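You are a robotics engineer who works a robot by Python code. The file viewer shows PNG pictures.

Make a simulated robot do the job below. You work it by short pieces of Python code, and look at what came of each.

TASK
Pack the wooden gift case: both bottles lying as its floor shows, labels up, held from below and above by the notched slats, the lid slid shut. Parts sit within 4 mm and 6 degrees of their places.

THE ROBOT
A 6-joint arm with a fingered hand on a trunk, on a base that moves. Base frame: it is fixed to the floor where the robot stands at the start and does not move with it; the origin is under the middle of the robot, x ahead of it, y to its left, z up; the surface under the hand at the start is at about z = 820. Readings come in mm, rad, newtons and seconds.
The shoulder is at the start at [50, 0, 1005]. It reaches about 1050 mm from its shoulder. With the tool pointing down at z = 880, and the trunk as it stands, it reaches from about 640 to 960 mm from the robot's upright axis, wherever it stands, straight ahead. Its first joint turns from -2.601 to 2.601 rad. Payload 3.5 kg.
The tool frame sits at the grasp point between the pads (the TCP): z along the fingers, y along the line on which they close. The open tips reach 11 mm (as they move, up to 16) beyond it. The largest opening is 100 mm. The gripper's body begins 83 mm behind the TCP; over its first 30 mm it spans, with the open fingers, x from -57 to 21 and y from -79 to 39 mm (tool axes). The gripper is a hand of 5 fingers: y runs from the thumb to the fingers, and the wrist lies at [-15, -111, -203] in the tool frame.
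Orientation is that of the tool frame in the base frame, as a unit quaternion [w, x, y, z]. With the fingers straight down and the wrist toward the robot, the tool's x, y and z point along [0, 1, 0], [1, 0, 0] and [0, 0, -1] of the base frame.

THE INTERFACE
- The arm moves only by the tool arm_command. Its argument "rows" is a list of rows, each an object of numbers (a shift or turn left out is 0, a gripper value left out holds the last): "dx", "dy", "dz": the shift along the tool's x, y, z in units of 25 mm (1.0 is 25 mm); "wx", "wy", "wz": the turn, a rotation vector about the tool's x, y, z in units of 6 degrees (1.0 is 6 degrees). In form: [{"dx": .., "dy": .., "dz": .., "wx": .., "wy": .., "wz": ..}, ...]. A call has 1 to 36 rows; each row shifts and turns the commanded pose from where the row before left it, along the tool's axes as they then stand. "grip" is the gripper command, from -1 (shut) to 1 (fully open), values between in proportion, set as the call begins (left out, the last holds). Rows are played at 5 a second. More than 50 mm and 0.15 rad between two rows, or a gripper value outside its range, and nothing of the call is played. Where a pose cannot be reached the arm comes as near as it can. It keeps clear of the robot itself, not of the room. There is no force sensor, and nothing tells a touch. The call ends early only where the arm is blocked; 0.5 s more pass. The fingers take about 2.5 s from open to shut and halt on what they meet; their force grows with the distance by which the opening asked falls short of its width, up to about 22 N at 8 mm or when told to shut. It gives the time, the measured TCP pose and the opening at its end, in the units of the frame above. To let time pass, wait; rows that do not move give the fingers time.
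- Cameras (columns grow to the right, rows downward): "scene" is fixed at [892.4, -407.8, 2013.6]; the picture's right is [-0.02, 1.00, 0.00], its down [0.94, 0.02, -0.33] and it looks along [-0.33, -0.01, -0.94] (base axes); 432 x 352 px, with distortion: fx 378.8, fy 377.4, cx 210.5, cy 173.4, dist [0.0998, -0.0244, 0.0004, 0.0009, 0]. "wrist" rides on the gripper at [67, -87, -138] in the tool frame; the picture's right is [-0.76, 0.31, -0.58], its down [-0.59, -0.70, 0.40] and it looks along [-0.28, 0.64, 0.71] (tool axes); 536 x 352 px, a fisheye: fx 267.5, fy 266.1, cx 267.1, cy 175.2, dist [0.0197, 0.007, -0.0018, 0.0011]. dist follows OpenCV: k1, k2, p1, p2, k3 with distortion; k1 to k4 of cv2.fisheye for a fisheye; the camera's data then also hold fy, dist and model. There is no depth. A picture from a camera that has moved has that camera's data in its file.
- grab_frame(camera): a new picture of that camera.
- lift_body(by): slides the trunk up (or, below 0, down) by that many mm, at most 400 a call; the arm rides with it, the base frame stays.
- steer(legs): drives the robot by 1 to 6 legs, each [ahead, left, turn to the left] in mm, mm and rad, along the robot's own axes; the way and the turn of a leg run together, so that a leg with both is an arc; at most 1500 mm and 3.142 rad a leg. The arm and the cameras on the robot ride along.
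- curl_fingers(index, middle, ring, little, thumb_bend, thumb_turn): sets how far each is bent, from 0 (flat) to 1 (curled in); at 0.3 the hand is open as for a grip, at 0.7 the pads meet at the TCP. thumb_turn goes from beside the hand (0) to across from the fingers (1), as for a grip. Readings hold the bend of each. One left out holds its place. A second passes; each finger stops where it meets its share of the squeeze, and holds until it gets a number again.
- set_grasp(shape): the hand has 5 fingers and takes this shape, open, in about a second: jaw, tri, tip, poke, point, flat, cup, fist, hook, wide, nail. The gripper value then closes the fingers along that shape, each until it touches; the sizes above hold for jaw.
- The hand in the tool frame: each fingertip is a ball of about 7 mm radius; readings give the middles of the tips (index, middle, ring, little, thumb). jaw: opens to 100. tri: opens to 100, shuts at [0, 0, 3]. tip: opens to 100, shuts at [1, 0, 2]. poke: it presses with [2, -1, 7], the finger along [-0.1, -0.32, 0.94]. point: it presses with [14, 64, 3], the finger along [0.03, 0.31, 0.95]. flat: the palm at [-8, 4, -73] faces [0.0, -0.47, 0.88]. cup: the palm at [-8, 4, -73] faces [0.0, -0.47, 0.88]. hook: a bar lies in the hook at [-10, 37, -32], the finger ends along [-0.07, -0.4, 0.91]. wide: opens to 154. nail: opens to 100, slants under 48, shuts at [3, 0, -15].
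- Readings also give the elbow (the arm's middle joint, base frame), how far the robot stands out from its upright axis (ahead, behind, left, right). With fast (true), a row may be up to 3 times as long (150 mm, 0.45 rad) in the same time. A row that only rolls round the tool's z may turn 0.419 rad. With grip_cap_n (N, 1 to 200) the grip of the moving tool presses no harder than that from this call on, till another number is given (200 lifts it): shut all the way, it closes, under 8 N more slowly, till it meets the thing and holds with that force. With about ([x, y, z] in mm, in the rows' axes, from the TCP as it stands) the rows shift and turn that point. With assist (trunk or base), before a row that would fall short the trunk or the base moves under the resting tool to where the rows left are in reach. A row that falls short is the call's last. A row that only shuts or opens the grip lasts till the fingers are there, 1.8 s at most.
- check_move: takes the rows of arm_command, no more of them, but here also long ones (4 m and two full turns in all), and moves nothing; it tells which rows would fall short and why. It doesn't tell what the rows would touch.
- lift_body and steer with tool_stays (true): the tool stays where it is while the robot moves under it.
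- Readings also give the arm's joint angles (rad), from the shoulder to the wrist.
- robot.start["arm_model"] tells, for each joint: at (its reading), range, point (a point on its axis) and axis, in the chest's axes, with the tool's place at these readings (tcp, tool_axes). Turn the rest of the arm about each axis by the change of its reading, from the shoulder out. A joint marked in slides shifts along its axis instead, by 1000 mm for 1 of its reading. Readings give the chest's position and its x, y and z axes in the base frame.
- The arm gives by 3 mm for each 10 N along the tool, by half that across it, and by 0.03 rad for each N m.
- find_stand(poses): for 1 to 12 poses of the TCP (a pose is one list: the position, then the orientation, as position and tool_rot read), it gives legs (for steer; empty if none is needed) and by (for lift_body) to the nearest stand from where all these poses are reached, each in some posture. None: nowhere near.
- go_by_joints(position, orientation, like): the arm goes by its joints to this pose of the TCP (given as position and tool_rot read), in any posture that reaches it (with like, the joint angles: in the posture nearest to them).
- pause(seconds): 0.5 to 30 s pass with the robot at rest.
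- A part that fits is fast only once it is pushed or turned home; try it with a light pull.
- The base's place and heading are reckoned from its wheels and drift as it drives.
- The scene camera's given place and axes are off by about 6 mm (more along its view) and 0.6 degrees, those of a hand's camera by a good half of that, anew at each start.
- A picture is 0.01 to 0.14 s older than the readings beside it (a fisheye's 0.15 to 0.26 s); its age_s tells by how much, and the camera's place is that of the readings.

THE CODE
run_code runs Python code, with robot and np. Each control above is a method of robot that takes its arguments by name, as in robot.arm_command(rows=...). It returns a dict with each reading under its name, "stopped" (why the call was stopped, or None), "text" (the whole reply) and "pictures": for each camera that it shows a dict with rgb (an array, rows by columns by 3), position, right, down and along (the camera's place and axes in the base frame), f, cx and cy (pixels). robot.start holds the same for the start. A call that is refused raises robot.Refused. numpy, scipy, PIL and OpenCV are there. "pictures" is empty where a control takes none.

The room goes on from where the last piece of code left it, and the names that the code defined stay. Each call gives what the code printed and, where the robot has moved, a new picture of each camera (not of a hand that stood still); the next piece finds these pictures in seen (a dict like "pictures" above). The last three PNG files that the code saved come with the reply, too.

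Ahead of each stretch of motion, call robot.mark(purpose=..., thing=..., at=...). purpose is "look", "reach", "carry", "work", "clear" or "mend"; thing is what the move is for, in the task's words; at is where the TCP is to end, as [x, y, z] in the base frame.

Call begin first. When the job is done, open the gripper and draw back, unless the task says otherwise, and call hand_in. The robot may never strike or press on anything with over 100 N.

Request:
begin()

```text
The code runs in /workdir/runs/start0.
time: 0.0
position: [698.2, -249.9, 1099.5]
tool_rot: [0.0, 0.707, 0.707, 0.0]
finger_gap: 99.6
shape: jaw
bend: [0.3, 0.3, 0.3, 0.3, 0.3, 0.98]
fingertips: [[5.6, 55.2, 0.2], [-10.7, 56.4, 4.1], [-27.8, 57.4, 0.5], [-42.9, 53.1, -20.9], [0.2, -58.3, 2.8]]
joint angles: [0.456, 2.03, 0.0, 0.188, 0.271, -1.44, -0.408]
elbow: [506.1, -228.5, 1256.9]
trunk travel left (down, up): [-500.0, 210.0]
robot x, y, heading: [-3.2, 2.3, -0.001]
stands out: [770.0, 310.0, 310.0, 313.0]
chest position: [-1.1, 0.1, 1003.8]
chest axes: [[1.0, 0.0, 0.0007], [0.0, 1.0, -0.0001], [-0.0007, 0.0001, 1.0]]
at 0 s; pictures: scene, wrist
```

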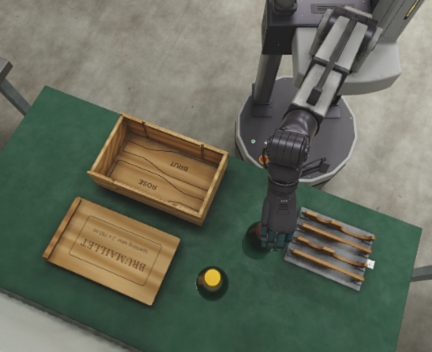

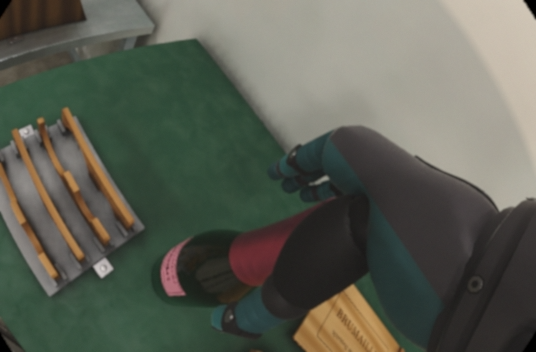

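```python
import cv2, json
from PIL import Image
S=robot.start
for k,v in S.items():
    if k not in('pictures','text'): print(k,v)
for c,p in S['pictures'].items():
    print(c,{k:v for k,v in p.items() if k!='rgb'})
def up(rgb,box=None,s=4,name='a.png'):
    im=Image.fromarray(rgb)
    if box: im=im.crop(box)
    im=im.resize((im.width*s,im.height*s),Image.LANCZOS); im.save(name); return im
P0=S['pictures']
up(P0['scene']['rgb'],None,3,'s.png')
up(P0['wrist']['rgb'],None,3,'w.png')
```

```text
stopped None
time 0.0
position [698.2, -249.9, 1099.5]
tool_rot [0.0, 0.707, 0.707, 0.0]
finger_gap 99.6
shape jaw
bend [0.3, 0.3, 0.3, 0.3, 0.3, 0.98]
fingertips [[5.6, 55.2, 0.2], [-10.7, 56.4, 4.1], [-27.8, 57.4, 0.5], [-42.9, 53.1, -20.9], [0.2, -58.3, 2.8]]
joint angles [0.456, 2.03, 0.0, 0.188, 0.271, -1.44, -0.408]
elbow [506.1, -228.5, 1256.9]
trunk travel left (down, up) [-500.0, 210.0]
robot x, y, heading [-3.2, 2.3, -0.001]
stands out [770.0, 310.0, 310.0, 313.0]
chest position [-1.1, 0.1, 1003.8]
chest axes [[1.0, 0.0, 0.0007], [0.0, 1.0, -0.0001], [-0.0007, 0.0001, 1.0]]
arm_model {'at': [0.45553, 2.02964, 0.0, 0.18902, 0.27018, -1.43972, -0.40911], 'range': [[-2.56563, 2.56563], [0.66323, 2.40855], [0.0, 0.0], [0.0, 0.33161], [-2.86234, 2.86234], [-2.00713, 2.00713], [-3.00197, 3.00197]], 'point': [[50.6, -0.1, -129.7], [50.7, -0.1, 0.3], [340.6, -142.1, 159.5], [509.0, -224.6, 252.0], [509.0, -224.6, 252.0], [589.6, -264.0, 296.2], [628.7, -264.0, 244.3]], 'axis': [[-0.0007, 0.0001, -1.0], [-0.44, -0.898, 0.0002], [0.0, 0.0, 0.0], [0.8054, -0.3945, 0.4423], [0.8054, -0.3945, 0.4423], [-0.318, -0.9174, -0.2392], [0.6011, 0.0, -0.7992]], 'slides': [False, False, False, True, False, False, False], 'tcp': [700.6, -249.0, 93.2], 'tool_axes': [[0.0001, 1.0, 0.0001], [1.0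, -0.0001, -0.0009], [-0.0009, 0.0001, -1.0]]}
scene {'position': array([ 892.4, -407.8, 2013.6]), 'right': array([-0.0195,  0.9998,  0.    ]), 'down': array([ 0.9423,  0.0184, -0.3341]), 'along': array([-0.3341, -0.0065, -0.9425]), 'f': 378.8, 'cx': 210.5, 'cy': 173.4, 'fy': 377.4, 'dist': array([ 0.0998, -0.0244,  0.0004,  0.0009,  0.    ]), 'model': 'radial', 'age_s': 0.076}
wrist {'position': array([ 612.2, -183.5, 1237.2]), 'right': array([ 0.3067, -0.7569,  0.5771]), 'down': array([-0.7031, -0.5888, -0.3985]), 'along': array([ 0.6414, -0.2836, -0.7128]), 'f': 267.5, 'cx': 267.1, 'cy': 175.2, 'fy': 266.1, 'dist': array([ 0.0197,  0.007 , -0.0018,  0.0011]), 'model': 'fisheye', 'age_s': 0.233}
at 0 s; pictures: s.png, w.png
```

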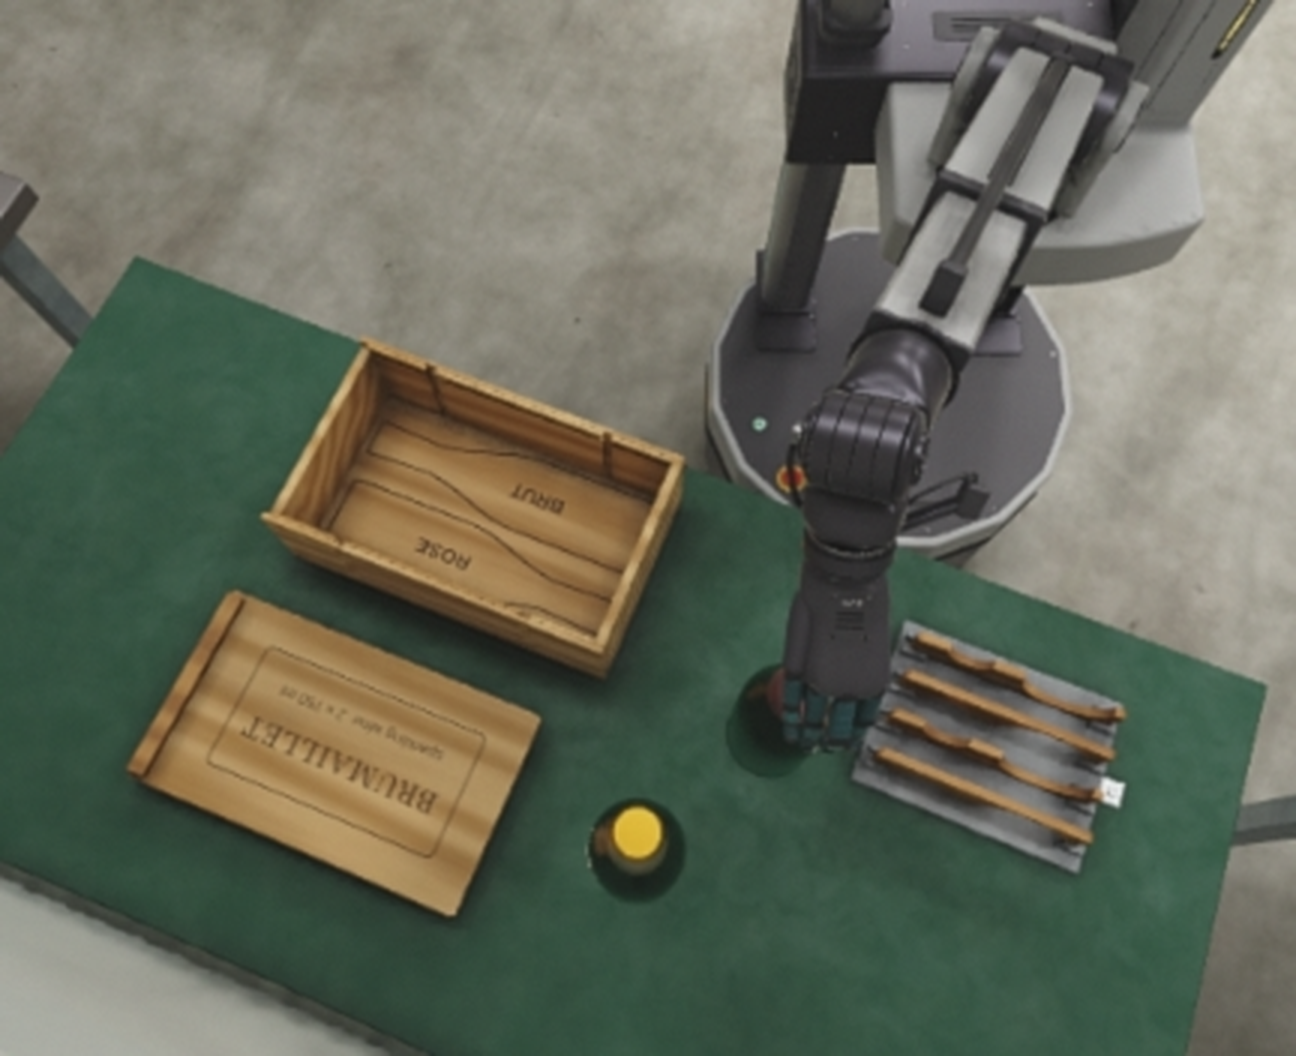

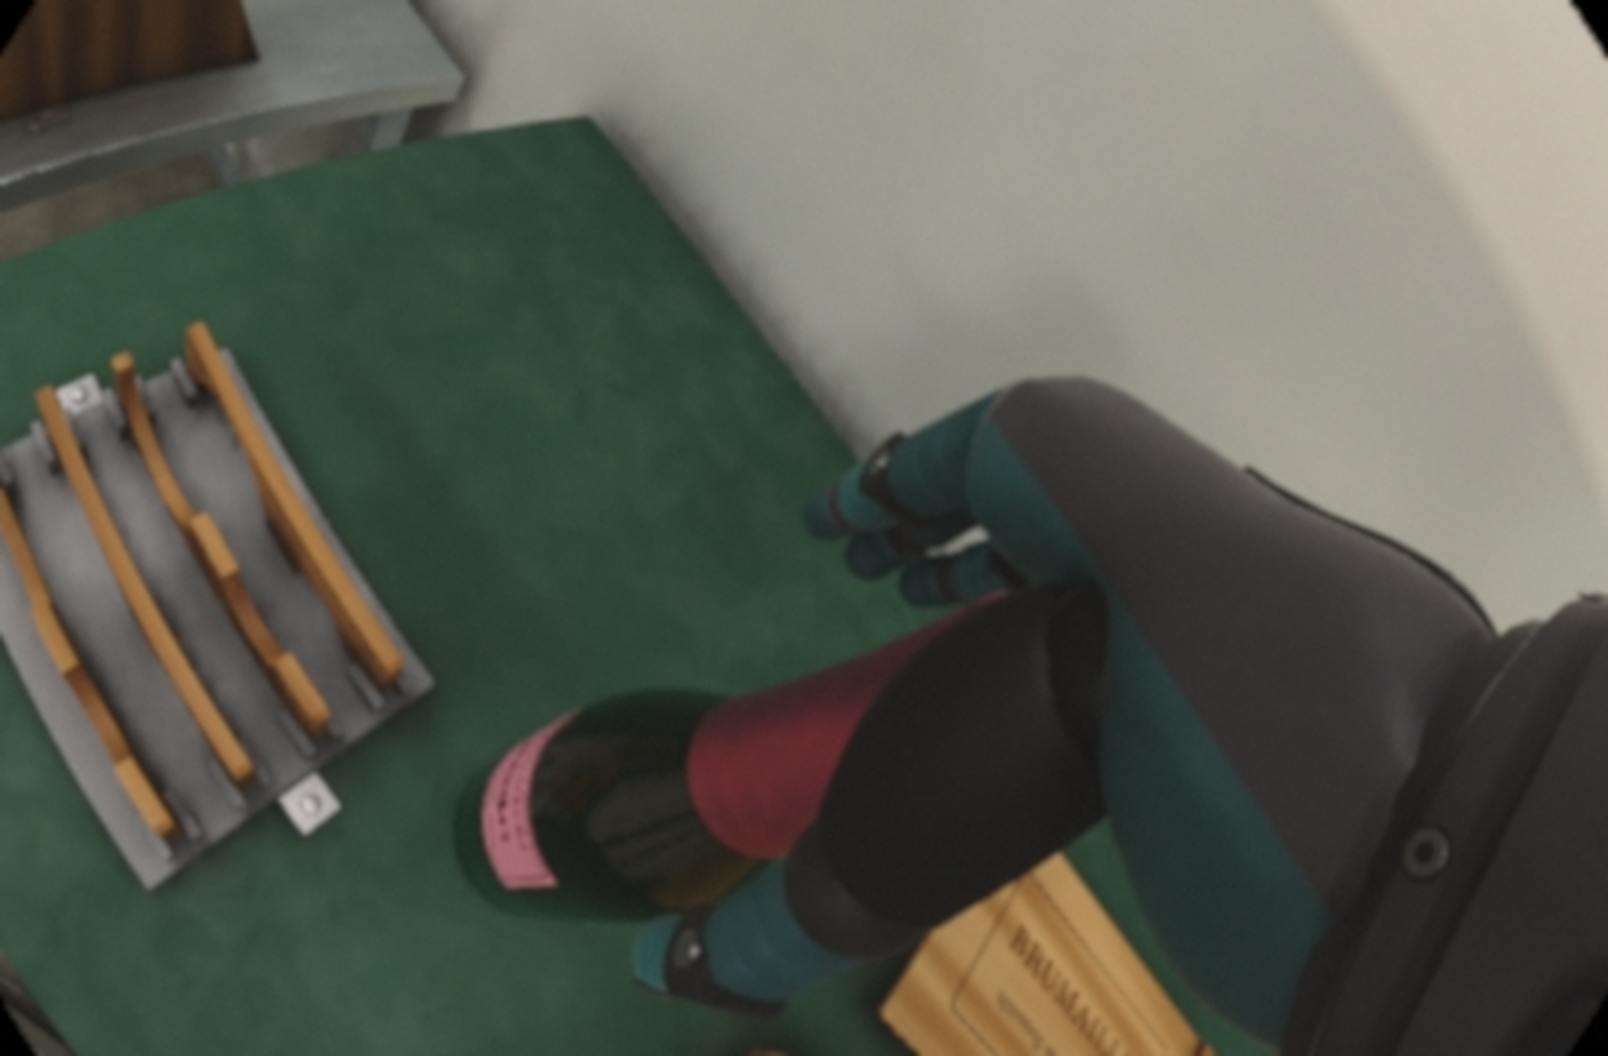

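```python
from scipy.spatial.transform import Rotation as Rot
from scipy.optimize import least_squares
np.set_printoptions(precision=2,suppress=True,linewidth=160)
def camR(p): return np.array([p['right'],p['down'],p['along']])
def proj(p,X):
    X=np.atleast_2d(np.array(X,float)); Y=(X-p['position'])@camR(p).T
    d=p['dist']
    if p['model']=='fisheye':
        r=np.hypot(Y[:,0],Y[:,1])+1e-12; th=np.arctan2(r,Y[:,2])
        td=th*(1+d[0]*th**2+d[1]*th**4+d[2]*th**6+d[3]*th**8)
        x=Y[:,0]/r*td; y=Y[:,1]/r*td
    else:
        a=Y[:,0]/Y[:,2]; b=Y[:,1]/Y[:,2]; r2=a*a+b*b; k=1+d[0]*r2+d[1]*r2**2+d[4]*r2**3
        x=a*k+2*d[2]*a*b+d[3]*(r2+2*a*a); y=b*k+d[2]*(r2+2*b*b)+2*d[3]*a*b
    return np.c_[p['f']*x+p['cx'],p['fy']*y+p['cy']]
def ray(p,uv):
    uv=np.atleast_2d(np.array(uv,float)); d=p['dist']
    x=(uv[:,0]-p['cx'])/p['f']; y=(uv[:,1]-p['cy'])/p['fy']
    if p['model']=='fisheye':
        td=np.hypot(x,y)+1e-12; th=td.copy()
        for _ in range(30): th=td/(1+d[0]*th**2+d[1]*th**4+d[2]*th**6+d[3]*th**8)
        v=np.c_[x/td*np.sin(th),y/td*np.sin(th),np.cos(th)]
    else:
        a,b=x.copy(),y.copy()
        for _ in range(30):
            r2=a*a+b*b; k=1+d[0]*r2+d[1]*r2**2+d[4]*r2**3
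            a,b=(x-2*d[2]*a*b-d[3]*(r2+2*a*a))/k,(y-d[2]*(r2+2*b*b)-2*d[3]*a*b)/k
        v=np.c_[a,b,np.ones_like(a)]
    v=v@camR(p); return v/np.linalg.norm(v,axis=1)[:,None]
def onz(p,uv,z):
    v=ray(p,uv); t=(z-p['position'][2])/v[:,2]; return p['position']+v*t[:,None]
def tri(obs):
    A=np.zeros((3,3));b=np.zeros(3)
    for p,uv in obs:
        v=ray(p,uv)[0]; M=np.eye(3)-np.outer(v,v); A+=M; b+=M@p['position']
    X=np.linalg.solve(A,b); return X,[np.round(proj(p,X)[0]-uv,1) for p,uv in obs]
def avg(cam,n=8):
    fs=[robot.grab_frame(camera=cam) for _ in range(n)]
    p=dict(fs[-1]['pictures'][cam]); p['rgb']=np.clip(np.mean([f['pictures'][cam]['rgb'].astype(float) for f in fs],0)+.5,0,255).astype(np.uint8)
    p['read']={k:v for k,v in fs[-1].items() if k not in('pictures','text')}
    return p
def zoom(p,box,s,name,gamma=1.0,pts=None,lines=None,grid=10):
    x0,y0,x1,y1=box
    im=(255*(p['rgb']/255.)**gamma).astype(np.uint8)
    M=np.array([[s,0,-x0*s],[0,s,-y0*s]],float)
    o=cv2.warpAffine(im,M,(int((x1-x0)*s),int((y1-y0)*s)),flags=cv2.INTER_CUBIC)
    if grid:
        for x in range(int(np.ceil(x0/grid))*grid,x1,grid):
            cv2.line(o,(int((x-x0)*s),0),(int((x-x0)*s),8),(255,255,0),1); cv2.putText(o,str(x),(int((x-x0)*s)+2,20),0,.4,(255,255,0),1)
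        for y in range(int(np.ceil(y0/grid))*grid,y1,grid):
            cv2.line(o,(0,int((y-y0)*s)),(8,int((y-y0)*s)),(255,255,0),1); cv2.putText(o,str(y),(10,int((y-y0)*s)+4),0,.4,(255,255,0),1)
    if pts is not None:
        for u,v in proj(p,pts): cv2.circle(o,(int((u-x0)*s),int((v-y0)*s)),3,(0,255,255),-1)
    if lines is not None:
        for L in lines:
            L=np.array(L,float); LL=np.vstack([np.linspace(L[i],L[i+1],8) for i in range(len(L)-1)])
            q=(proj(p,LL)-[x0,y0])*s
            cv2.polylines(o,[np.round(q*8).astype(np.int32)],False,(0,255,255),1,cv2.LINE_AA,3)
    Image.fromarray(o).save(name); return o
s0=avg('scene',12); w0=avg('wrist',12)
print(s0['read'])
zoom(s0,(80,105,240,235),9,'a.png',0.8)
zoom(s0,(270,195,390,300),11,'b.png',0.8)
zoom(w0,(0,90,170,310),6,'c.png',0.8)
```

```text
{'stopped': None, 'taken': ''}
at 0 s; pictures: a.png, b.png, c.png
```

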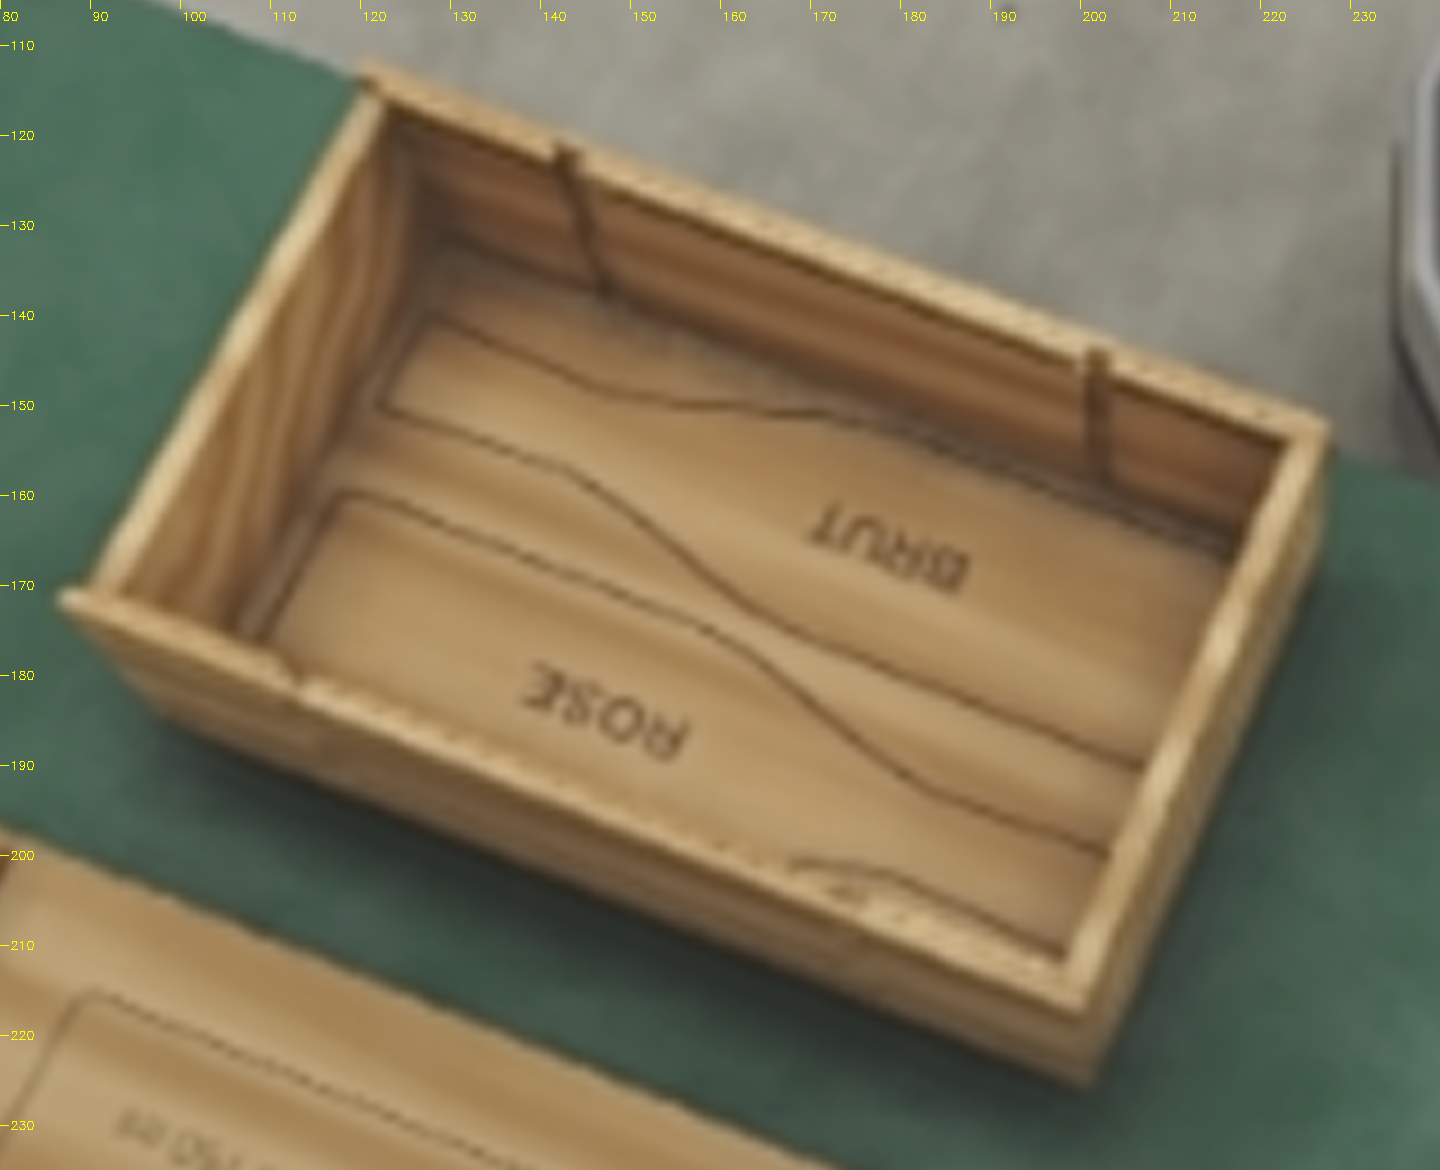

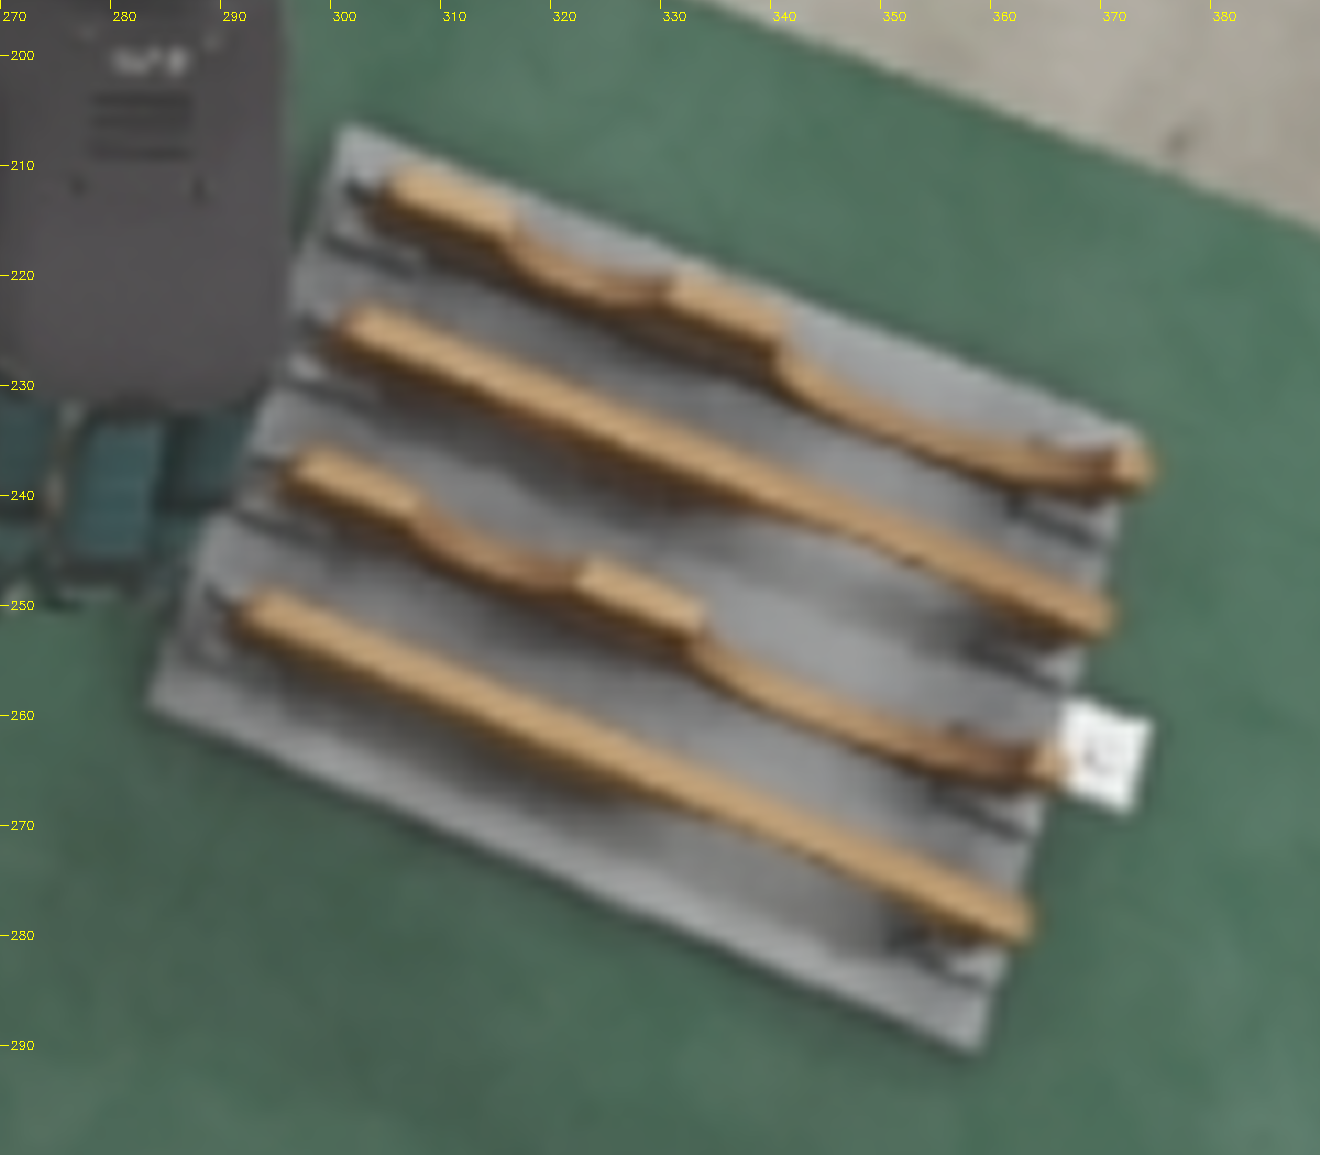

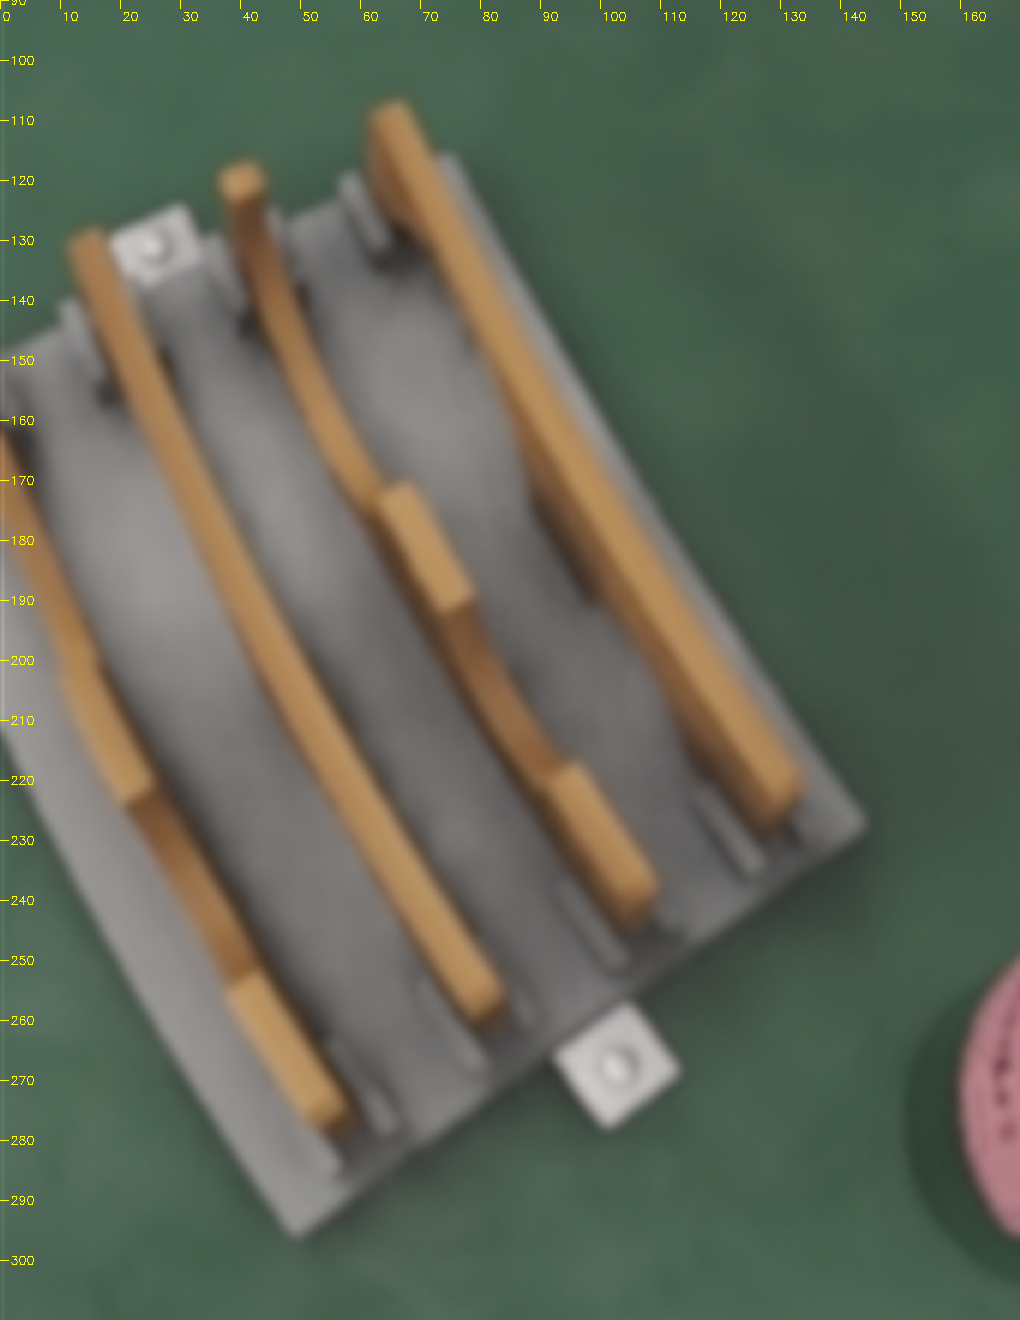

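```python
print('plate corner -y far',tri([(s0,(283.3,259.3)),(w0,(144.5,227))]))
print('plate corner +y far',tri([(s0,(359,290.8)),(w0,(74.5,115))]))
print('plate corner -y near',tri([(s0,(301.3,206)),(w0,(49.5,296.5))]))
print('tab',tri([(s0,(370.3,263.5)),(w0,(25.5,131))]))
print('s4 ends',tri([(s0,(293.2,250.3)),(w0,(130.5,222))]),tri([(s0,(363.5,278.8)),(w0,(64.8,107.5))]))
print('s3 ends',tri([(s0,(297.5,237.2)),(w0,(106.5,239.5))]),tri([(s0,(366.5,265)),(w0,(39.8,117.8))]))
print('s3 mid',tri([(s0,(323,247.2)),(w0,(75.8,190.3))]),tri([(s0,(333.6,251.3)),(w0,(65.8,171.5))]))
print('s2 ends',tri([(s0,(301.7,224.2)),(w0,(81,256.5))]),tri([(s0,(371,251)),(w0,(14,129))]))
print('s1 ends',tri([(s0,(305.7,211.5)),(w0,(54.5,275.5))]))
for nm,uv in dict(a=(97.5,185),b=(201.5,225.8),c=(226.5,163)).items(): print(nm,onz(s0,uv,820))
for z in (920,930,940,950):
    print(z,onz(s0,[(86.5,171.2),(200.3,217),(227.6,152.3),(121,112.3)],z))
print('table',onz(s0,[(45.5,85.5),(422,228.5),(396,351)],820))
zoom(s0,(30,185,195,315),8,'a.png',0.8)
zoom(s0,(185,205,305,310),11,'b.png',0.6)
zoom(w0,(140,130,420,352),5,'c.png',0.7)
```

```text
plate corner -y far (array([ 744.12, -191.81,  823.41]), [array([-1.3, -0.7]), array([-1.3, -2.4])])
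plate corner +y far (array([829.43,  29.1 , 810.77]), [array([-1. ,  0.2]), array([-1.2, -1. ])])
plate corner -y near (array([ 578.07, -130.49,  840.43]), [array([-1.4, -0.9]), array([-1.6, -3.6])])
tab (array([748.59,  76.35, 802.07]), [array([-0.9,  0.3]), array([-1.4, -0.8])])
s4 ends (array([ 723.31, -170.33,  870.9 ]), [array([-1.4, -0.6]), array([-1.6, -2.7])]) (array([799.72,  24.44, 866.79]), [array([-1.4,  0.3]), array([-1.9, -1.4])])
s3 ends (array([ 683.96, -156.04,  871.51]), [array([-1.6, -0.7]), array([-2. , -3.3])]) (array([760.38,  40.66, 863.1 ]), [array([-0.9,  0.3]), array([-1.4, -0.9])])
s3 mid (array([712.42, -81.62, 866.13]), [array([-1.5, -0.1]), array([-2.2, -2.2])]) (array([723.97, -52.06, 865.87]), [array([-1.6,  0.1]), array([-2.4, -2.1])])
s2 ends (array([ 645.18, -141.49,  875.51]), [array([-1.5, -0.6]), array([-1.9, -3.2])]) (array([719.86,  59.35, 860.18]), [array([-1.1,  0.5]), array([-2. , -0.9])])
s1 ends (array([ 605.58, -126.81,  875.99]), [array([-1.4, -0.6]), array([-1.9, -3.3])])
a [[ 516.99 -786.    820.  ]]
b [[ 647.26 -441.21  820.  ]]
c [[ 430.86 -362.77  820.  ]]
920 [[ 504.92 -792.5   920.  ]
 [ 641.72 -442.66  920.  ]
 [ 433.53 -363.32  920.  ]
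 [ 300.57 -708.06  920.  ]]
930 [[ 508.46 -788.98  930.  ]
 [ 644.02 -442.34  930.  ]
 [ 437.73 -363.73  930.  ]
 [ 305.98 -705.31  930.  ]]
940 [[ 512.   -785.46  940.  ]
 [ 646.31 -442.02  940.  ]
 [ 441.92 -364.13  940.  ]
 [ 311.39 -702.57  940.  ]]
950 [[ 515.55 -781.94  950.  ]
 [ 648.6  -441.7   950.  ]
 [ 446.12 -364.54  950.  ]
 [ 316.8  -699.82  950.  ]]
table [[  147.24 -1010.5    820.  ]
 [  637.71   240.73   820.  ]
 [  983.22   107.89   820.  ]]
at 0 s; pictures: a.png, b.png, c.png
```

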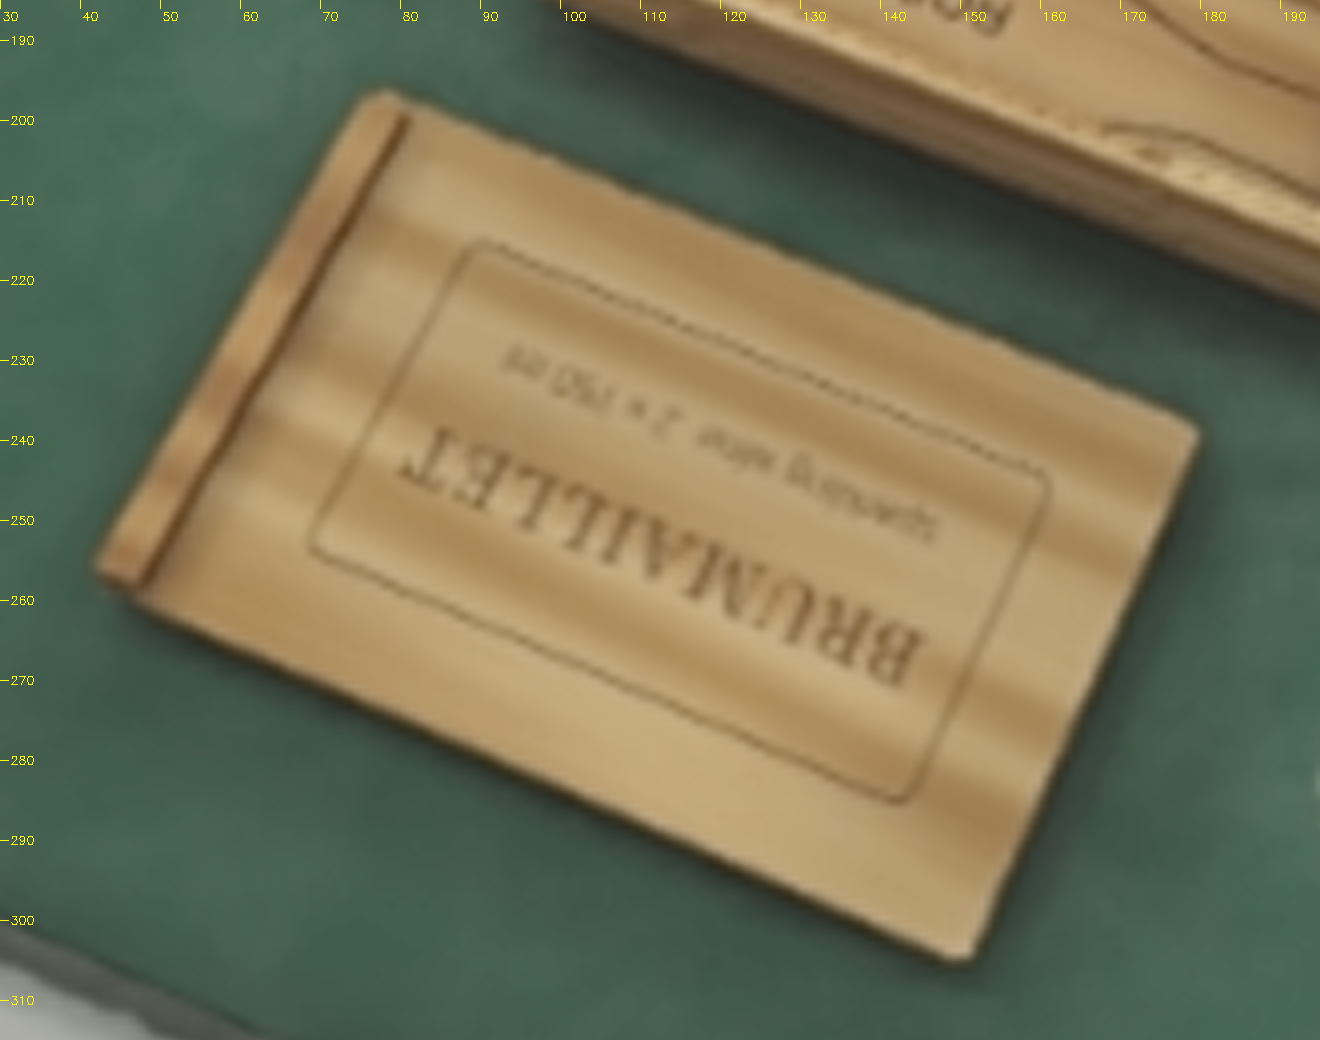

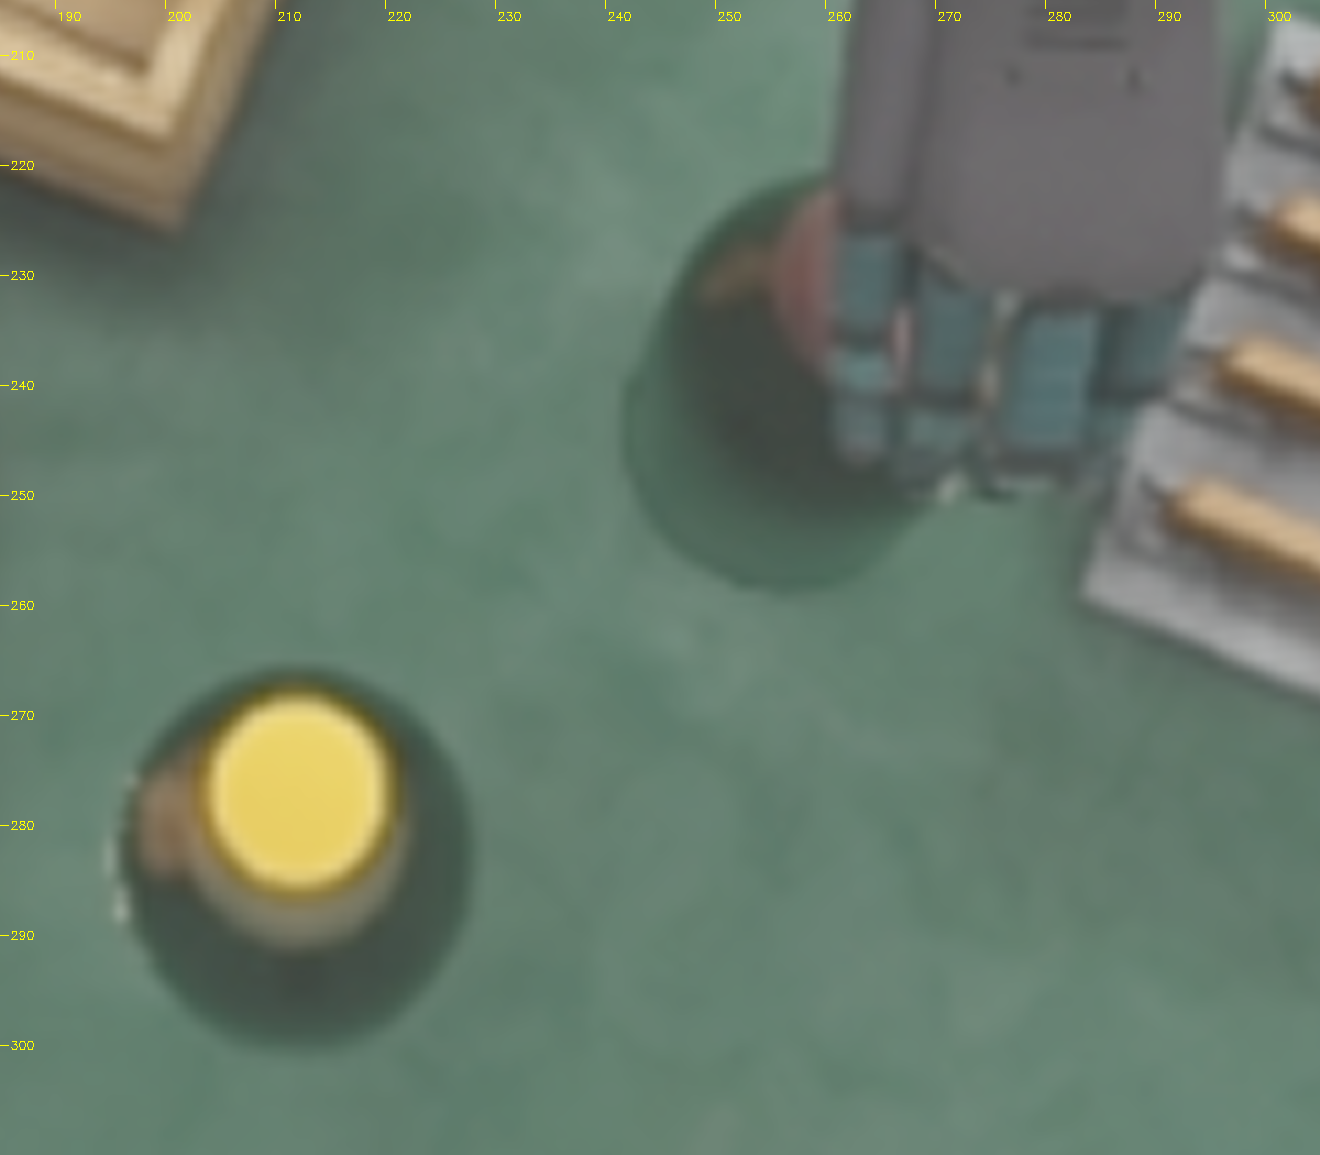

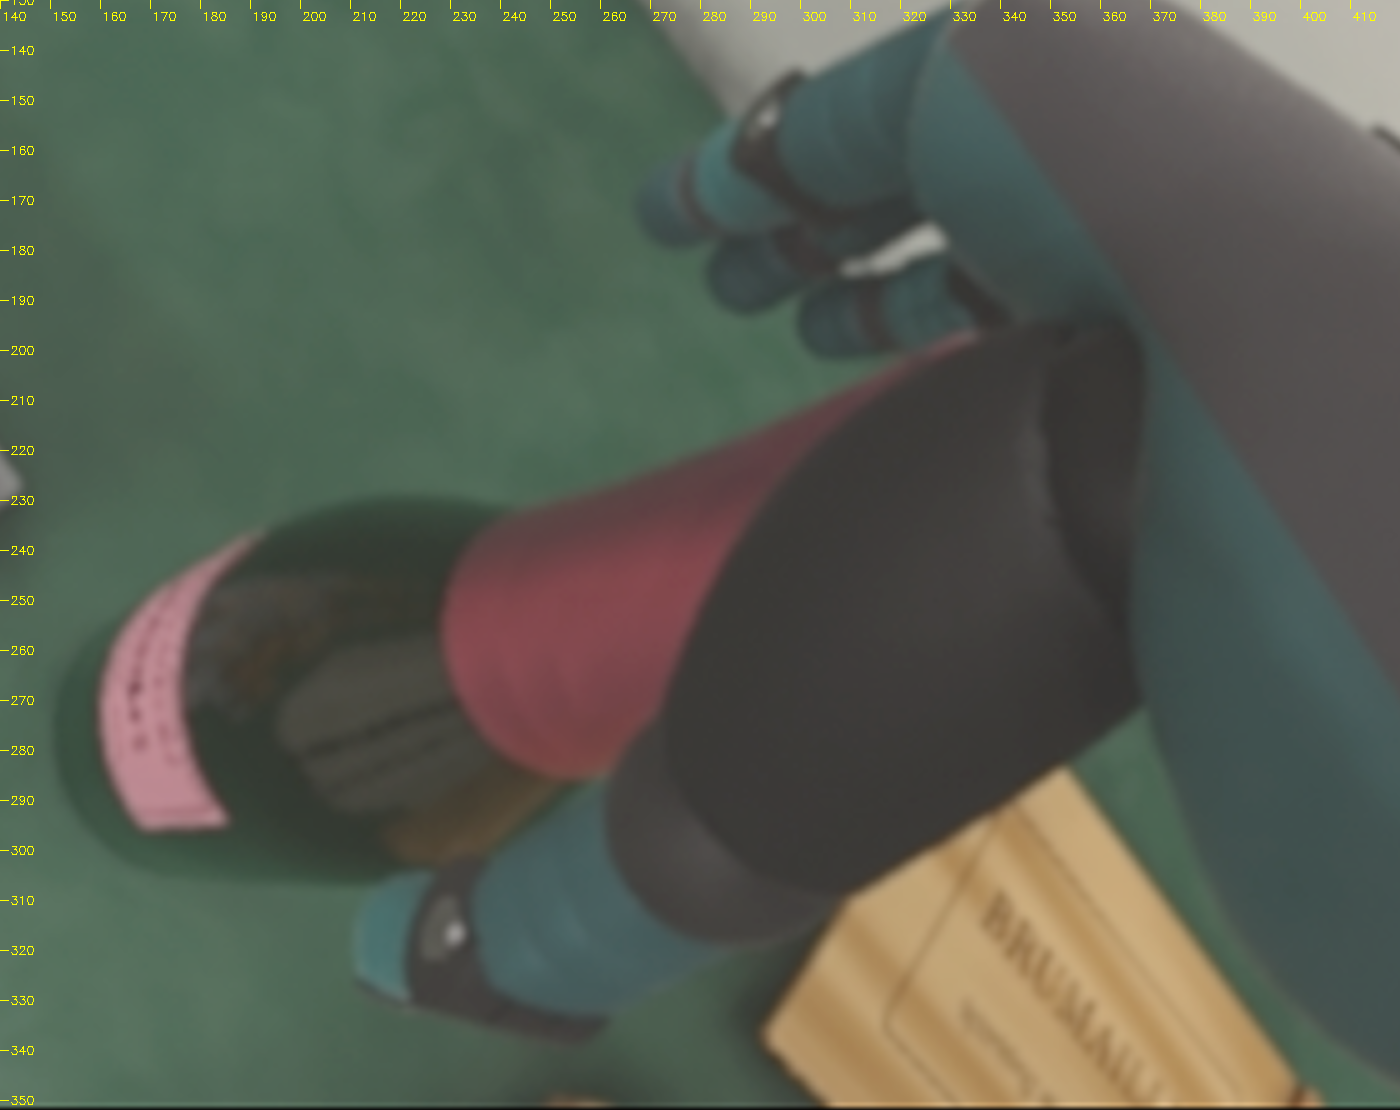

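```python
def frame(o,ang):
    # u: long way (to the robot's left), v: away from the robot
    v=np.array([np.cos(ang),np.sin(ang),0]); u=np.array([-np.sin(ang),np.cos(ang),0]); return np.array([o[0],o[1],0.]),u,v
def rect(p,o,ex,ey,xr,yr,s,name=None,gamma=.8,tick=20):
    xs=np.arange(xr[0],xr[1],1/s); ys=np.arange(yr[0],yr[1],1/s)
    Xg,Yg=np.meshgrid(xs,ys); X=np.array(o,float)+Xg.reshape(-1,1)*np.array(ex)+Yg.reshape(-1,1)*np.array(ey)
    q=proj(p,X).reshape(len(ys),len(xs),2).astype(np.float32)
    im=cv2.remap((255*(p['rgb']/255.)**gamma).astype(np.uint8),q[...,0],q[...,1],cv2.INTER_CUBIC)
    if tick:
        for x in range(int(np.ceil(xr[0]/tick))*tick,int(xr[1]),tick):
            c=int((x-xr[0])*s); cv2.line(im,(c,0),(c,10),(255,255,0),1); cv2.putText(im,str(x),(c+2,22),0,.4,(255,255,0),1)
            for y in range(int(np.ceil(yr[0]/tick))*tick,int(yr[1]),tick):
                cv2.circle(im,(c,int((y-yr[0])*s)),1,(0,255,255),-1)
        for y in range(int(np.ceil(yr[0]/tick))*tick,int(yr[1]),tick):
            c=int((y-yr[0])*s); cv2.line(im,(0,c),(10,c),(255,255,0),1); cv2.putText(im,str(y),(12,c+4),0,.4,(255,255,0),1)
    if name: Image.fromarray(im).save(name)
    return im
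Z=np.array([0,0,1.])
o,u,v=frame((478,-573.5),np.radians(-21.2))
rect(s0,o+Z*830,u,v,(-210,210),(-130,130),3.5,'a.png')
rect(s0,o+Z*940,u,v,(-210,210),(-130,130),3.5,'b.png')
rect(s0,o+Z*828,u,v,(-260,200),(140,420),3.2,'c.png');
```

```text
at 0 s; pictures: a.png, b.png, c.png
```

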